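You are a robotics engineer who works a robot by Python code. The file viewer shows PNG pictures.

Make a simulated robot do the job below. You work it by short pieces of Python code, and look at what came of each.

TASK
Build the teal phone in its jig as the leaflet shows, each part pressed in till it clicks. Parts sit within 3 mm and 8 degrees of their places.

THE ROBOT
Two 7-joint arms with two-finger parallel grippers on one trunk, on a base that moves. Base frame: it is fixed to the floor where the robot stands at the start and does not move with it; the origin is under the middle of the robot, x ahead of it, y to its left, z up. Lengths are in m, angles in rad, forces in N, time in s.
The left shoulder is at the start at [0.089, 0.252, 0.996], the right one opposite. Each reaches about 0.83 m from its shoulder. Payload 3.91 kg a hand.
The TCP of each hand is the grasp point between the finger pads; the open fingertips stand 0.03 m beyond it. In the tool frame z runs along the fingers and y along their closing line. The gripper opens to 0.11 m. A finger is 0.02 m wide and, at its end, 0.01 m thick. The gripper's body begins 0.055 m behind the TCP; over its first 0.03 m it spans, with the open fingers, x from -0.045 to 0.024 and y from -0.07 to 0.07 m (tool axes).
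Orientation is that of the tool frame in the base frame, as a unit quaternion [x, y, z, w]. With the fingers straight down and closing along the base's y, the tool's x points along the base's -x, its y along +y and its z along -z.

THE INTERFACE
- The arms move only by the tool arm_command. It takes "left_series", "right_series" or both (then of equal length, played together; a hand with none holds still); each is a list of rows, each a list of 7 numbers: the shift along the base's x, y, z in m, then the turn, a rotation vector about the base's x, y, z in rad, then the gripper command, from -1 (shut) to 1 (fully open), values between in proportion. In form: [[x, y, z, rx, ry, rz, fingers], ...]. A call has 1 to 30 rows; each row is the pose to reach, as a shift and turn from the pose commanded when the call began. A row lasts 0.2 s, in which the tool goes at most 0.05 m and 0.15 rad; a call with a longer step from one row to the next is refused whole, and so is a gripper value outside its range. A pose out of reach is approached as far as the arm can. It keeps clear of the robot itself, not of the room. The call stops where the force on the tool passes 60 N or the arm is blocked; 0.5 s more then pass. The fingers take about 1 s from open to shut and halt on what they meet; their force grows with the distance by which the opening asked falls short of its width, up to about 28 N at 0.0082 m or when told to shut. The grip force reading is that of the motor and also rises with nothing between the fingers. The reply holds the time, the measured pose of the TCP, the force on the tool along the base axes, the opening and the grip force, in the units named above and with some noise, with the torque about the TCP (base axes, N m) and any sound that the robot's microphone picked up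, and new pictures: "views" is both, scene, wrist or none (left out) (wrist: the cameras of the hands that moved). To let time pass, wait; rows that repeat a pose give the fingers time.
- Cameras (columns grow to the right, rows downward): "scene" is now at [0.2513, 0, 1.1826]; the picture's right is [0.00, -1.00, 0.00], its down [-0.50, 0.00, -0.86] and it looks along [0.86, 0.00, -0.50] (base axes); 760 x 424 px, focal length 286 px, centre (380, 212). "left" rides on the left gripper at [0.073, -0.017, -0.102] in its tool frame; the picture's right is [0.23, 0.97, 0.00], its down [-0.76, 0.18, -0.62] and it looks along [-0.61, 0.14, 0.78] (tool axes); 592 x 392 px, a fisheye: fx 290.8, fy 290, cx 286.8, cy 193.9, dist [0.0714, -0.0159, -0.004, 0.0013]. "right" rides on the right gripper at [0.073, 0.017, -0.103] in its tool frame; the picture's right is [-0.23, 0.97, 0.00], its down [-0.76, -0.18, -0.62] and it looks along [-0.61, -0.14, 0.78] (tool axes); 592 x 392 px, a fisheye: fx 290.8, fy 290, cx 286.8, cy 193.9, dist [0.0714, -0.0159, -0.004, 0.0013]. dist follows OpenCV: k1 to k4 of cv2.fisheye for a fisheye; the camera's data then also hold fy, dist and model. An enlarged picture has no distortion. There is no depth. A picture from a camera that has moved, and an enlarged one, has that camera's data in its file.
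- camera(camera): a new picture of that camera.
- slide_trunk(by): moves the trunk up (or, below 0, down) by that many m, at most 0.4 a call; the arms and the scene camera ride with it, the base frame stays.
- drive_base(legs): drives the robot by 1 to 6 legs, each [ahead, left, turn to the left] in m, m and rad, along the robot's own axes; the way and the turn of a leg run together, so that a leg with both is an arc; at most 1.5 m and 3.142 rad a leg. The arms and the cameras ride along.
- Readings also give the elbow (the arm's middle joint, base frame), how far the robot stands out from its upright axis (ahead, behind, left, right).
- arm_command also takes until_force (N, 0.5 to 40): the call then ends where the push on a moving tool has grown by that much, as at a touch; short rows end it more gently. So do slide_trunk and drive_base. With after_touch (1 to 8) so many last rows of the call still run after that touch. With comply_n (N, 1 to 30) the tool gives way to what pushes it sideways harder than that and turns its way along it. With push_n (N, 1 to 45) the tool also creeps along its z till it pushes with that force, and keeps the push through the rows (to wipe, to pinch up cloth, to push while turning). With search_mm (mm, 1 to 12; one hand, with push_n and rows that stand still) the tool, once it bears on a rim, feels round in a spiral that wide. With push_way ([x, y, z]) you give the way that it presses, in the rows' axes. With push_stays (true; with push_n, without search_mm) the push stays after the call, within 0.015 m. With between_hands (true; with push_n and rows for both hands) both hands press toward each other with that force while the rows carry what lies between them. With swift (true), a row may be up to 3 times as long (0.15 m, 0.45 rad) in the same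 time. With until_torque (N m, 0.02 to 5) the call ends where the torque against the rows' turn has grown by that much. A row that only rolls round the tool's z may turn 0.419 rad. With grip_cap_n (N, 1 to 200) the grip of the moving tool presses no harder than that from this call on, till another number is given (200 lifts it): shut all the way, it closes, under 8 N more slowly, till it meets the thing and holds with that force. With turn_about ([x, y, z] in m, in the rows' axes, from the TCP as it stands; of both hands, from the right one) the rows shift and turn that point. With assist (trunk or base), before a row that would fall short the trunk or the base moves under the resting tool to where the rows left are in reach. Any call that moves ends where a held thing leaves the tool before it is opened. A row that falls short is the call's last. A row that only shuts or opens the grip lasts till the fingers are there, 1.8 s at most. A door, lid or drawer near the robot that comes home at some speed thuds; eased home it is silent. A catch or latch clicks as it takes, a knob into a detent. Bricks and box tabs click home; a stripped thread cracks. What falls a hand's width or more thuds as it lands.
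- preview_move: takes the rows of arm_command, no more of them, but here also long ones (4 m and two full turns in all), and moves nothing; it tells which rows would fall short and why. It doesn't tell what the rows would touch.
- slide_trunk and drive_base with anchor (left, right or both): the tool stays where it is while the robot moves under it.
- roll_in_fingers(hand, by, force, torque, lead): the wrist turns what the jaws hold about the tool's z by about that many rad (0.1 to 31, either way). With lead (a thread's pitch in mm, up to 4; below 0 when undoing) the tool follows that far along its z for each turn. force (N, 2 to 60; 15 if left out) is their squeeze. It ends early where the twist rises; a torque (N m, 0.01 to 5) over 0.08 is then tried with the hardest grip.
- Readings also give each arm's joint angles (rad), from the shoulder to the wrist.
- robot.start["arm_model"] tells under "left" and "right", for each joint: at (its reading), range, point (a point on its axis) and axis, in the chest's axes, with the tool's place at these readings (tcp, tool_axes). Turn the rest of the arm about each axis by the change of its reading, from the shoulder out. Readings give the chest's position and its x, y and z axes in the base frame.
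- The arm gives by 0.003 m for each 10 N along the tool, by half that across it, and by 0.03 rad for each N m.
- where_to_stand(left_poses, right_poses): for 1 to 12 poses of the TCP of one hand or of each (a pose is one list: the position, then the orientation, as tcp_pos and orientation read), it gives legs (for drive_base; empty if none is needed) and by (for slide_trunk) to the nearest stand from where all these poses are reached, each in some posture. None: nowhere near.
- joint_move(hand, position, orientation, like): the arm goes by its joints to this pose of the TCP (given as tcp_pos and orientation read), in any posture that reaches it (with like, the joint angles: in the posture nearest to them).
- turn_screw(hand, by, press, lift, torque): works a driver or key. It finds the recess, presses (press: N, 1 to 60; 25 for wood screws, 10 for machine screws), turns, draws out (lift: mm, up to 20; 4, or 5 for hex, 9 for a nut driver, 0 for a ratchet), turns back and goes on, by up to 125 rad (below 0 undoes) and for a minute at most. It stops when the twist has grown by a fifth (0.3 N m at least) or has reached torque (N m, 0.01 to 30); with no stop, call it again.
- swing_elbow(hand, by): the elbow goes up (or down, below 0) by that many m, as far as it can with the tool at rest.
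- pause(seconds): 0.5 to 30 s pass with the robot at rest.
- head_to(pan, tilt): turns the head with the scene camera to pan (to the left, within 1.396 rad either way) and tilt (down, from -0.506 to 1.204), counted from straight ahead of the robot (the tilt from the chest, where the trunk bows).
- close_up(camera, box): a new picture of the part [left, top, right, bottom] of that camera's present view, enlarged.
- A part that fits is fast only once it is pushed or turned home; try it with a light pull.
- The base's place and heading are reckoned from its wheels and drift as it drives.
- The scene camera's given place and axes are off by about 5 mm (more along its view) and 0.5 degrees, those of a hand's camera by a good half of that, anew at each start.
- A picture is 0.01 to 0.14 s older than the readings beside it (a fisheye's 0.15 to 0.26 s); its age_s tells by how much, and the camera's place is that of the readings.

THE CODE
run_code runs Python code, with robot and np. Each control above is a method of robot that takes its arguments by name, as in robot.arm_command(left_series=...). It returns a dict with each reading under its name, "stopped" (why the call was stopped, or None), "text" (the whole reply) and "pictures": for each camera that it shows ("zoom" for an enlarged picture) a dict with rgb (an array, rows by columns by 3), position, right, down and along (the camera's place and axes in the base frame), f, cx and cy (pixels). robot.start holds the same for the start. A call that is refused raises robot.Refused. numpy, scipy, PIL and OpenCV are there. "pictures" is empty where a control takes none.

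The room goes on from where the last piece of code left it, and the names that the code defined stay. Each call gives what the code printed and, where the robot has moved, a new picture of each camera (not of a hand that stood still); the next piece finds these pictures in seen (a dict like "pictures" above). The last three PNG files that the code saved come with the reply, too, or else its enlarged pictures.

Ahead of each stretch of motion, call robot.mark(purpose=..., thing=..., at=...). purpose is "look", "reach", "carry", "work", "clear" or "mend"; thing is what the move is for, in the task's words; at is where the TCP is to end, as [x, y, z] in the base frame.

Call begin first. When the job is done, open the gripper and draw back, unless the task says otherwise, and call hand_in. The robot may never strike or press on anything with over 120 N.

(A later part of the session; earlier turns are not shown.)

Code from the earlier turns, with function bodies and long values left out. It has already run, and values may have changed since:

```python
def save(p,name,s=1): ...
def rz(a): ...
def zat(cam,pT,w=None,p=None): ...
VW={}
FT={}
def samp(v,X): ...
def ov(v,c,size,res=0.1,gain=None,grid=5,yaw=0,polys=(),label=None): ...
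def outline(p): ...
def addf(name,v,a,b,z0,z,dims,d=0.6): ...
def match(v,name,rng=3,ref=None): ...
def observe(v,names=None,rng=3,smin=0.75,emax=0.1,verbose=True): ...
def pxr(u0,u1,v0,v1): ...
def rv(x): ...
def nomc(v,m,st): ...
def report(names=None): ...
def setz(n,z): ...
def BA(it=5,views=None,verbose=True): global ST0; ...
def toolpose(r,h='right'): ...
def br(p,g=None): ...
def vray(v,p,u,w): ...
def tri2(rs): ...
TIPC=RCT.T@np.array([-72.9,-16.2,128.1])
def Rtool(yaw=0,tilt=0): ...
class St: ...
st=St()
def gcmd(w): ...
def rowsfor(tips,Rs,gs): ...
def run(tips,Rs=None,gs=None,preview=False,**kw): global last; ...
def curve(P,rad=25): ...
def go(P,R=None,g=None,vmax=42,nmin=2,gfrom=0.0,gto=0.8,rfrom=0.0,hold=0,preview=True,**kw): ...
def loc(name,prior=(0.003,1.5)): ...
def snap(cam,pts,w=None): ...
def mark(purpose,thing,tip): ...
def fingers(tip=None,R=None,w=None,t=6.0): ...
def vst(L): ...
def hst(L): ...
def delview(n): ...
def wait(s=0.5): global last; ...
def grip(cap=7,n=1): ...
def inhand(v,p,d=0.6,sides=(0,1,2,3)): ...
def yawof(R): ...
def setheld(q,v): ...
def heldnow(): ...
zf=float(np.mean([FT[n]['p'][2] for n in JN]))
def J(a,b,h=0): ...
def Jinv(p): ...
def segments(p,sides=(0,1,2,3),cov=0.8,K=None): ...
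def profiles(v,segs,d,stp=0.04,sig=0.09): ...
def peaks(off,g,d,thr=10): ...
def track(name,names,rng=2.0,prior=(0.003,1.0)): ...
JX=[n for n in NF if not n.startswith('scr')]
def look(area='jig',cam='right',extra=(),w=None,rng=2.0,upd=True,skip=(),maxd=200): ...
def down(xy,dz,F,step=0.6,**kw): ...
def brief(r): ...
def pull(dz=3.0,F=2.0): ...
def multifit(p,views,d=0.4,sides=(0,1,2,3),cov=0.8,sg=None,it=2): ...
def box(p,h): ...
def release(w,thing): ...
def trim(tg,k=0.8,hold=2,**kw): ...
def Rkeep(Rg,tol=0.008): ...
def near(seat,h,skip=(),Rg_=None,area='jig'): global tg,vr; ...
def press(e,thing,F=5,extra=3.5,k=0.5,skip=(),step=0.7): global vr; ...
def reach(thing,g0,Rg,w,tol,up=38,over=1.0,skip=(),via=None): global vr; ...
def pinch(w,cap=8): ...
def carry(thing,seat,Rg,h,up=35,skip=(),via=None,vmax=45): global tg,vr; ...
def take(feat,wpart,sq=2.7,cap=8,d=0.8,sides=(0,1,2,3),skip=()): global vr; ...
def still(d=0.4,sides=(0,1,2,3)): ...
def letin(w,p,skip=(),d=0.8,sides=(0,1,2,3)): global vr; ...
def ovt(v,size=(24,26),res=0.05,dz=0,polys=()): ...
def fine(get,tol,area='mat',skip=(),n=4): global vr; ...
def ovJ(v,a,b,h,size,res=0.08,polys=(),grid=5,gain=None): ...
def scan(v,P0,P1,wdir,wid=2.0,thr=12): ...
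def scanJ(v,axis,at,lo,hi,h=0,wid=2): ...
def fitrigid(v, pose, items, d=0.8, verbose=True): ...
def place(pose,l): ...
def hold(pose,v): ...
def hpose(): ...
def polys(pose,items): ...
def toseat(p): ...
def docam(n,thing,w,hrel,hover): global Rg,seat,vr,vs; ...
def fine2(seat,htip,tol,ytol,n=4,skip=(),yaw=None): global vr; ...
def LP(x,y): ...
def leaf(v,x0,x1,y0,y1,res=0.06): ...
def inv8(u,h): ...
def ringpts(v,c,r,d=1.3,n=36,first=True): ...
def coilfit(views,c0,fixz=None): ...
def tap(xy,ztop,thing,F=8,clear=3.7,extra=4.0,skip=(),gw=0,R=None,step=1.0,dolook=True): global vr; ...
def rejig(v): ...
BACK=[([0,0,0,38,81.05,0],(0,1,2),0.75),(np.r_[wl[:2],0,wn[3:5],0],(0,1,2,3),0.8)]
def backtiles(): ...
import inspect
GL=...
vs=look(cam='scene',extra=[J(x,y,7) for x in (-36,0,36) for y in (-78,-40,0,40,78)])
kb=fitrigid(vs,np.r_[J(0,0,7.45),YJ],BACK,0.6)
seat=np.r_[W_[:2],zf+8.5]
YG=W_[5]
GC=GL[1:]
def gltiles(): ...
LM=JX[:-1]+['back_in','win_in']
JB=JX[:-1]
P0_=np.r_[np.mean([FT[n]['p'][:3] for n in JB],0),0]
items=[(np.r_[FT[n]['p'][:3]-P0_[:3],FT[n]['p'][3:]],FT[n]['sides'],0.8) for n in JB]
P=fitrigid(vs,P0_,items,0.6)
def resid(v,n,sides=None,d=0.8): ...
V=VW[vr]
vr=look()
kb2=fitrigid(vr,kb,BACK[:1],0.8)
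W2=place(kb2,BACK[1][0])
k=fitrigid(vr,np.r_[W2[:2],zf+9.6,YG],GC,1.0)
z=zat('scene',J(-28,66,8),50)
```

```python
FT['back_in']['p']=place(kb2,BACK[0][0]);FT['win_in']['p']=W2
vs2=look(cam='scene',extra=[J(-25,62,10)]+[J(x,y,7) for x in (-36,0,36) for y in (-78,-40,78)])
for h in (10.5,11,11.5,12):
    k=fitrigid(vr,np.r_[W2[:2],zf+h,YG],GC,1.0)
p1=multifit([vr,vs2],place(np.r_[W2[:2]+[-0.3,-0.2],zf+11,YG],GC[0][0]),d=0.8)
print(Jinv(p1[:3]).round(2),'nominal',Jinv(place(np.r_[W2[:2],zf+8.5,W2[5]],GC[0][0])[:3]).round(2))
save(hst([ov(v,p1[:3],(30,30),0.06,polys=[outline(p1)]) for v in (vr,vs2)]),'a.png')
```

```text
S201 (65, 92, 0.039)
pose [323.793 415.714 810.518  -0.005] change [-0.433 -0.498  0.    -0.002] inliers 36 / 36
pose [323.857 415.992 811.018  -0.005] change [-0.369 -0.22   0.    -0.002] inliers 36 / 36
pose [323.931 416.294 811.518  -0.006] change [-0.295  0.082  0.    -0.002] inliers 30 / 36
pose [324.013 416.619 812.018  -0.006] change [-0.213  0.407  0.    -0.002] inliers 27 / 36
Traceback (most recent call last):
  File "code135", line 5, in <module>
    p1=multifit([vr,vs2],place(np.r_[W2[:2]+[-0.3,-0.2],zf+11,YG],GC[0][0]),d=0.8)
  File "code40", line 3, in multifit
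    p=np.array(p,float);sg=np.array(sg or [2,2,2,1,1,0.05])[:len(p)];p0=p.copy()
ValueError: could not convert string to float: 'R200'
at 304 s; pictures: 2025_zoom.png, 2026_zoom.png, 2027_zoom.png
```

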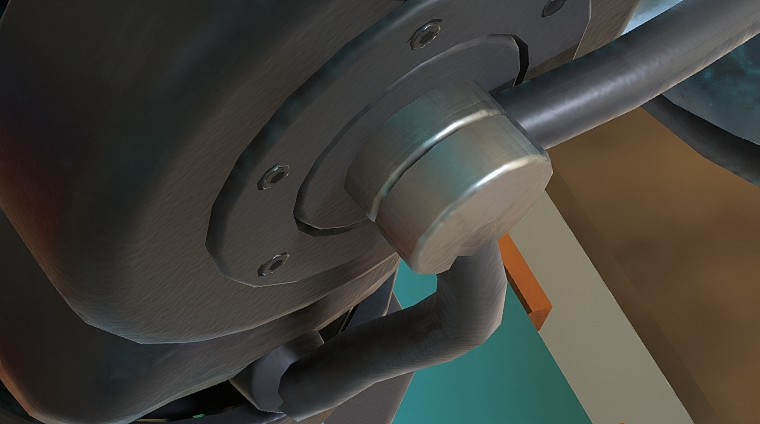

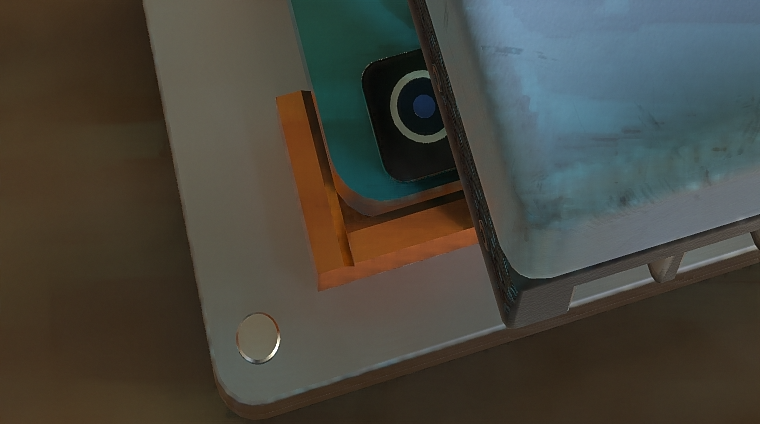

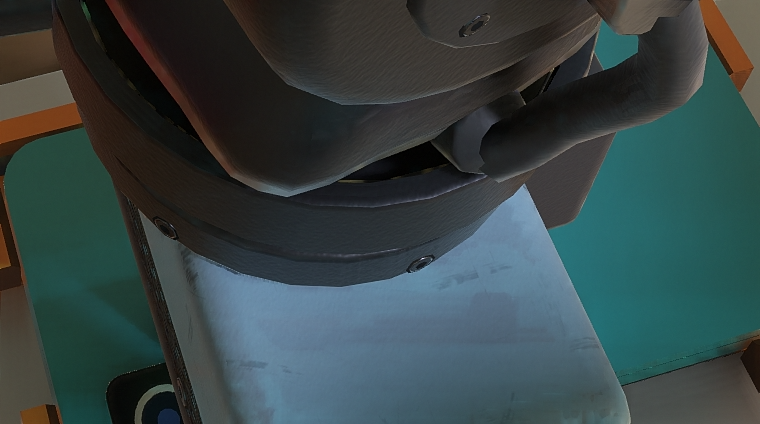

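```python
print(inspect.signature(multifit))
p1=multifit(place(np.r_[W2[:2]+[-0.3,-0.2],zf+11,YG],GC[0][0]),[vr,vs2],d=0.8)
print(Jinv(p1[:3]).round(2),'nominal',Jinv(place(np.r_[W2[:2],zf+8.5,W2[5]],GC[0][0])[:3]).round(2))
save(hst([ov(v,p1[:3],(30,30),0.06,polys=[outline(p1)]) for v in (vr,vs2)]),'a.png')
```

```text
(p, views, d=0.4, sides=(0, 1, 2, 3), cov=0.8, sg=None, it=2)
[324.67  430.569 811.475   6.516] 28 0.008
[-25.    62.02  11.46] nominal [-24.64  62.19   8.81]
at 304 s; pictures: a.png
```

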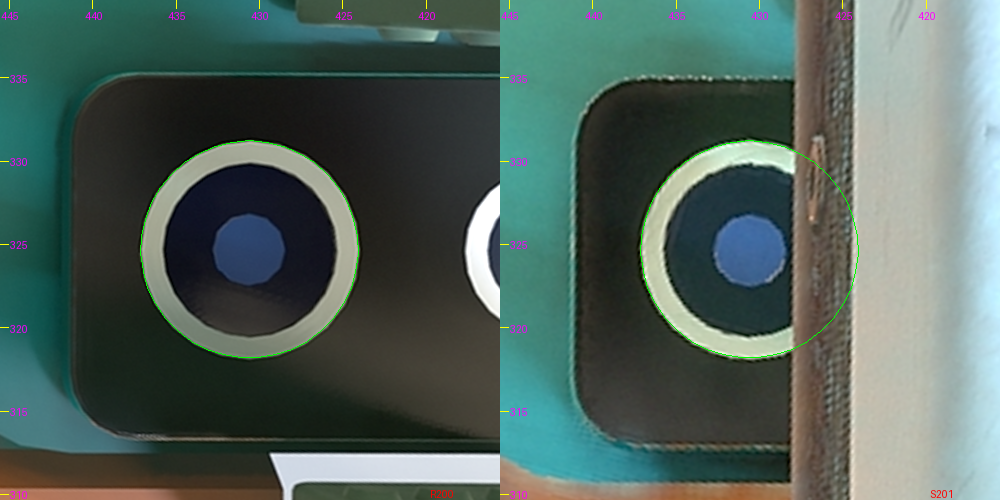

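```python
cg=p1[:2]-(rz(YG)@GC[0][0][:3])[:2]
r=tap(cg,zf+10.8,'camera glass',F=8,clear=4.0,extra=5.0)
gltiles()
vs2=look(cam='scene',extra=[J(-25,62,10)]+[J(x,y,7) for x in (-36,0,36) for y in (-78,-40,78)])
save(hst([ov(v,J(-25,62,10),(34,34),0.06,polys=[outline(np.r_[p1[:2],zf+10.2,p1[3]])]) for v in (vr,vs2)]),'a.png')
```

```text
t 305.1 tipread [322.2 414.3 814.3] F [ 0.3 -0.1  0.2] mean  Tq [ 0.01 -0.02 -0.03] w 0.0 gf 18.8 {}
t 307.5 tipread [323.8 416.1 810.6] F [-0.2 -0.6  0.7] mean  Tq [-0.01 -0.02 -0.01] w 0.0 gf 19.4 {'stopped': 'stopped in row 9 (right hand): the force on the tool changed by as much as was asked', 'heard': 'snap'}
R202 (49, 92, 0.037) tip [323.91 416.63 810.4 ] -exp [-1.59 -1.23 -0.72] rot [ 0.2  2.1 -0.9] -read [ 0.1  0.5 -0.2]
tipJ [-25.68  48.08  10.38]
S203 (67, 92, 0.044)
at 307 s; pictures: scene, right, a.png
```

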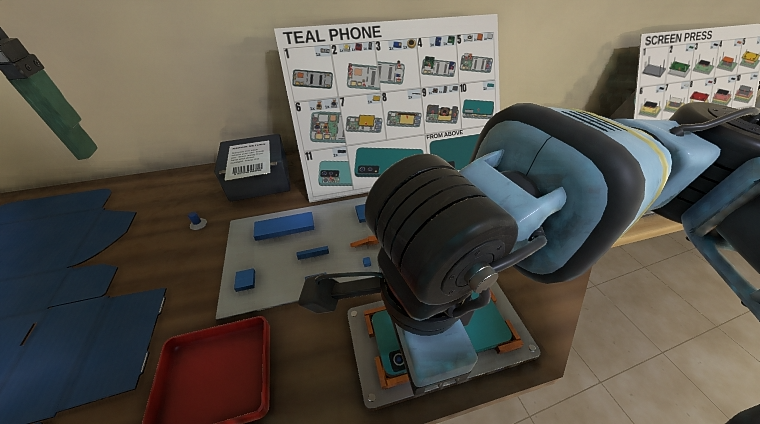

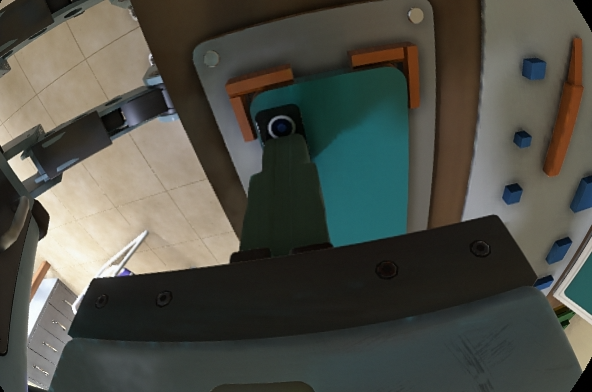

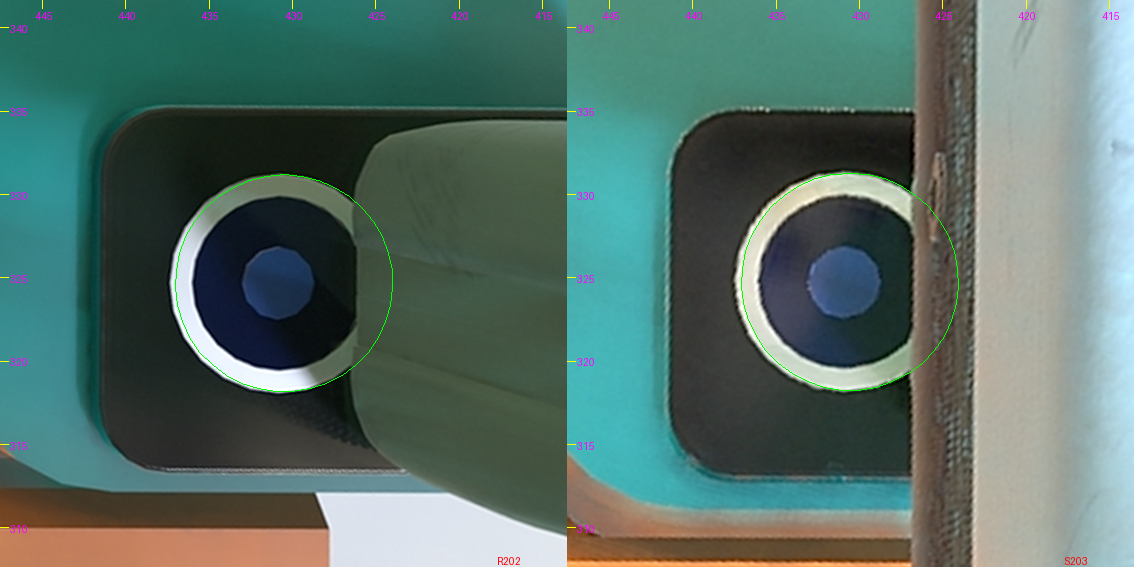

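```python
end=np.array([335.,190.,930.])
mark('clear','teal phone',end)
go([st.tip+[0,0,70],end],R=Rtool(-1.0),g=100,gfrom=0.2,gto=0.75,rfrom=0.15,hold=1)
vs=look(cam='scene',extra=[J(-25,62,10),J(-25,35,10)]+[J(x,y,7) for x in (-36,0,36) for y in (-78,-40,0,40,78)])
kb3=fitrigid(vs,kb2,BACK[:1],0.8)
k=fitrigid(vs,np.r_[cg,zf+9.9,YG],GC,0.8)
print('glass in cover',(rz(-kb3[3])@(k[:3]-kb3[:3])).round(2),np.degrees(k[3]-kb3[3]).round(2),'window',BACK[1][0][:2].round(2))
save(zat('scene',J(0,0,5),210)['rgb'],'a.png')
save(vst([zat('scene',J(-32,48,5),75)['rgb'],zat('scene',J(-32,-48,5),75)['rgb']]),'b.png')
save(robot.close_up(camera='scene',box=[215,8,565,204])['pictures']['zoom']['rgb'],'c.png')
```

```text
t 311.0 tipread [334.7 189.4 928.1] F [-0.8  0.6 -0.3] mean  Tq [-0.02 -0.01  0.01] w 99.8 gf 0.1 {}
S204 (91, 92, 0.046)
pose [349.488 368.73  807.468  -0.006] change [0.021 0.086 0.    0.   ] inliers 28 / 28
pose [323.898 416.376 809.918  -0.007] change [-0.     0.331  0.    -0.003] inliers 36 / 36
glass in cover [-25.86  47.5    2.45] -0.05 window [-25.52  47.42]
at 311 s; pictures: scene, right, a.png, b.png, c.png
```

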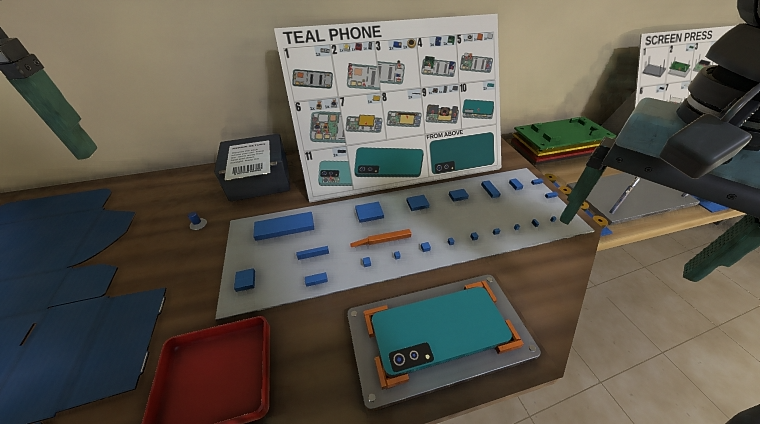

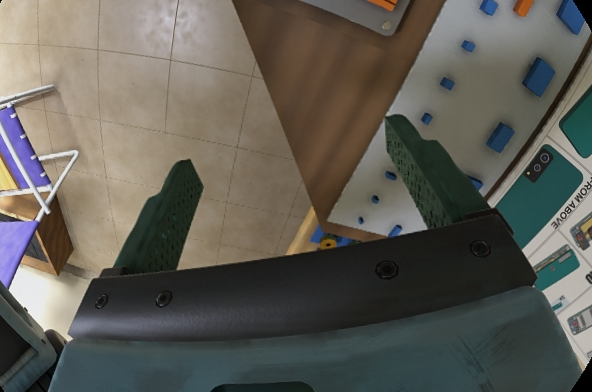

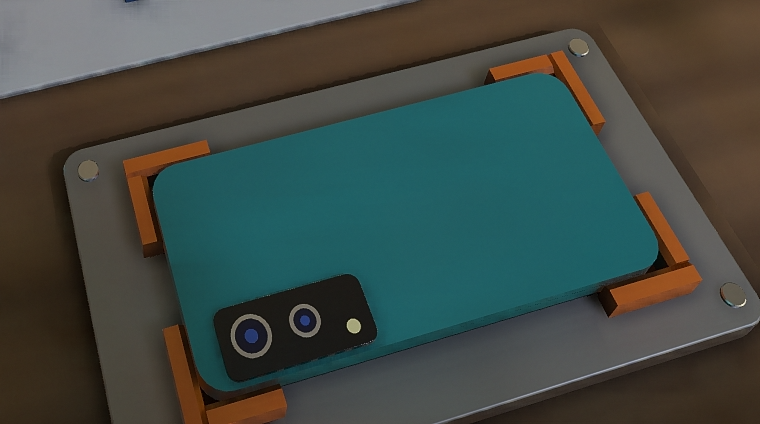

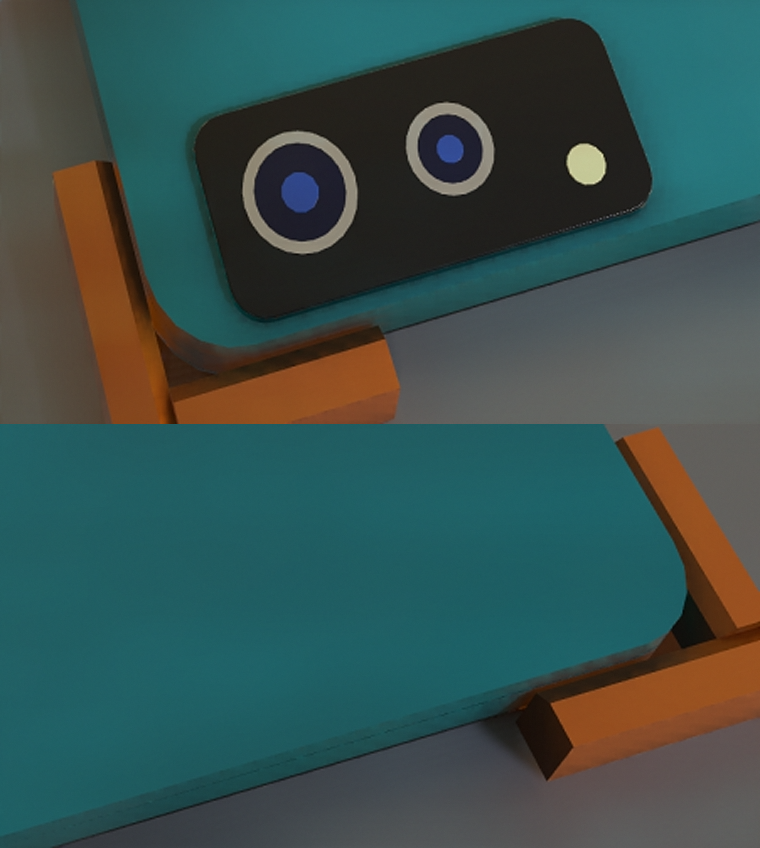

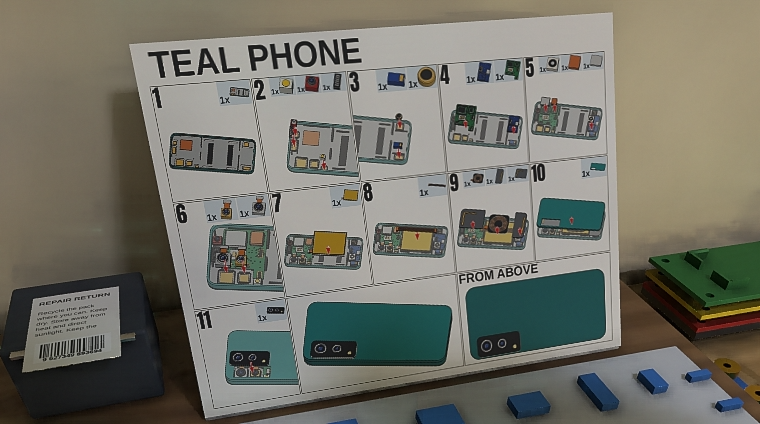

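Request:
hand_in()

```text
Handed in.
```

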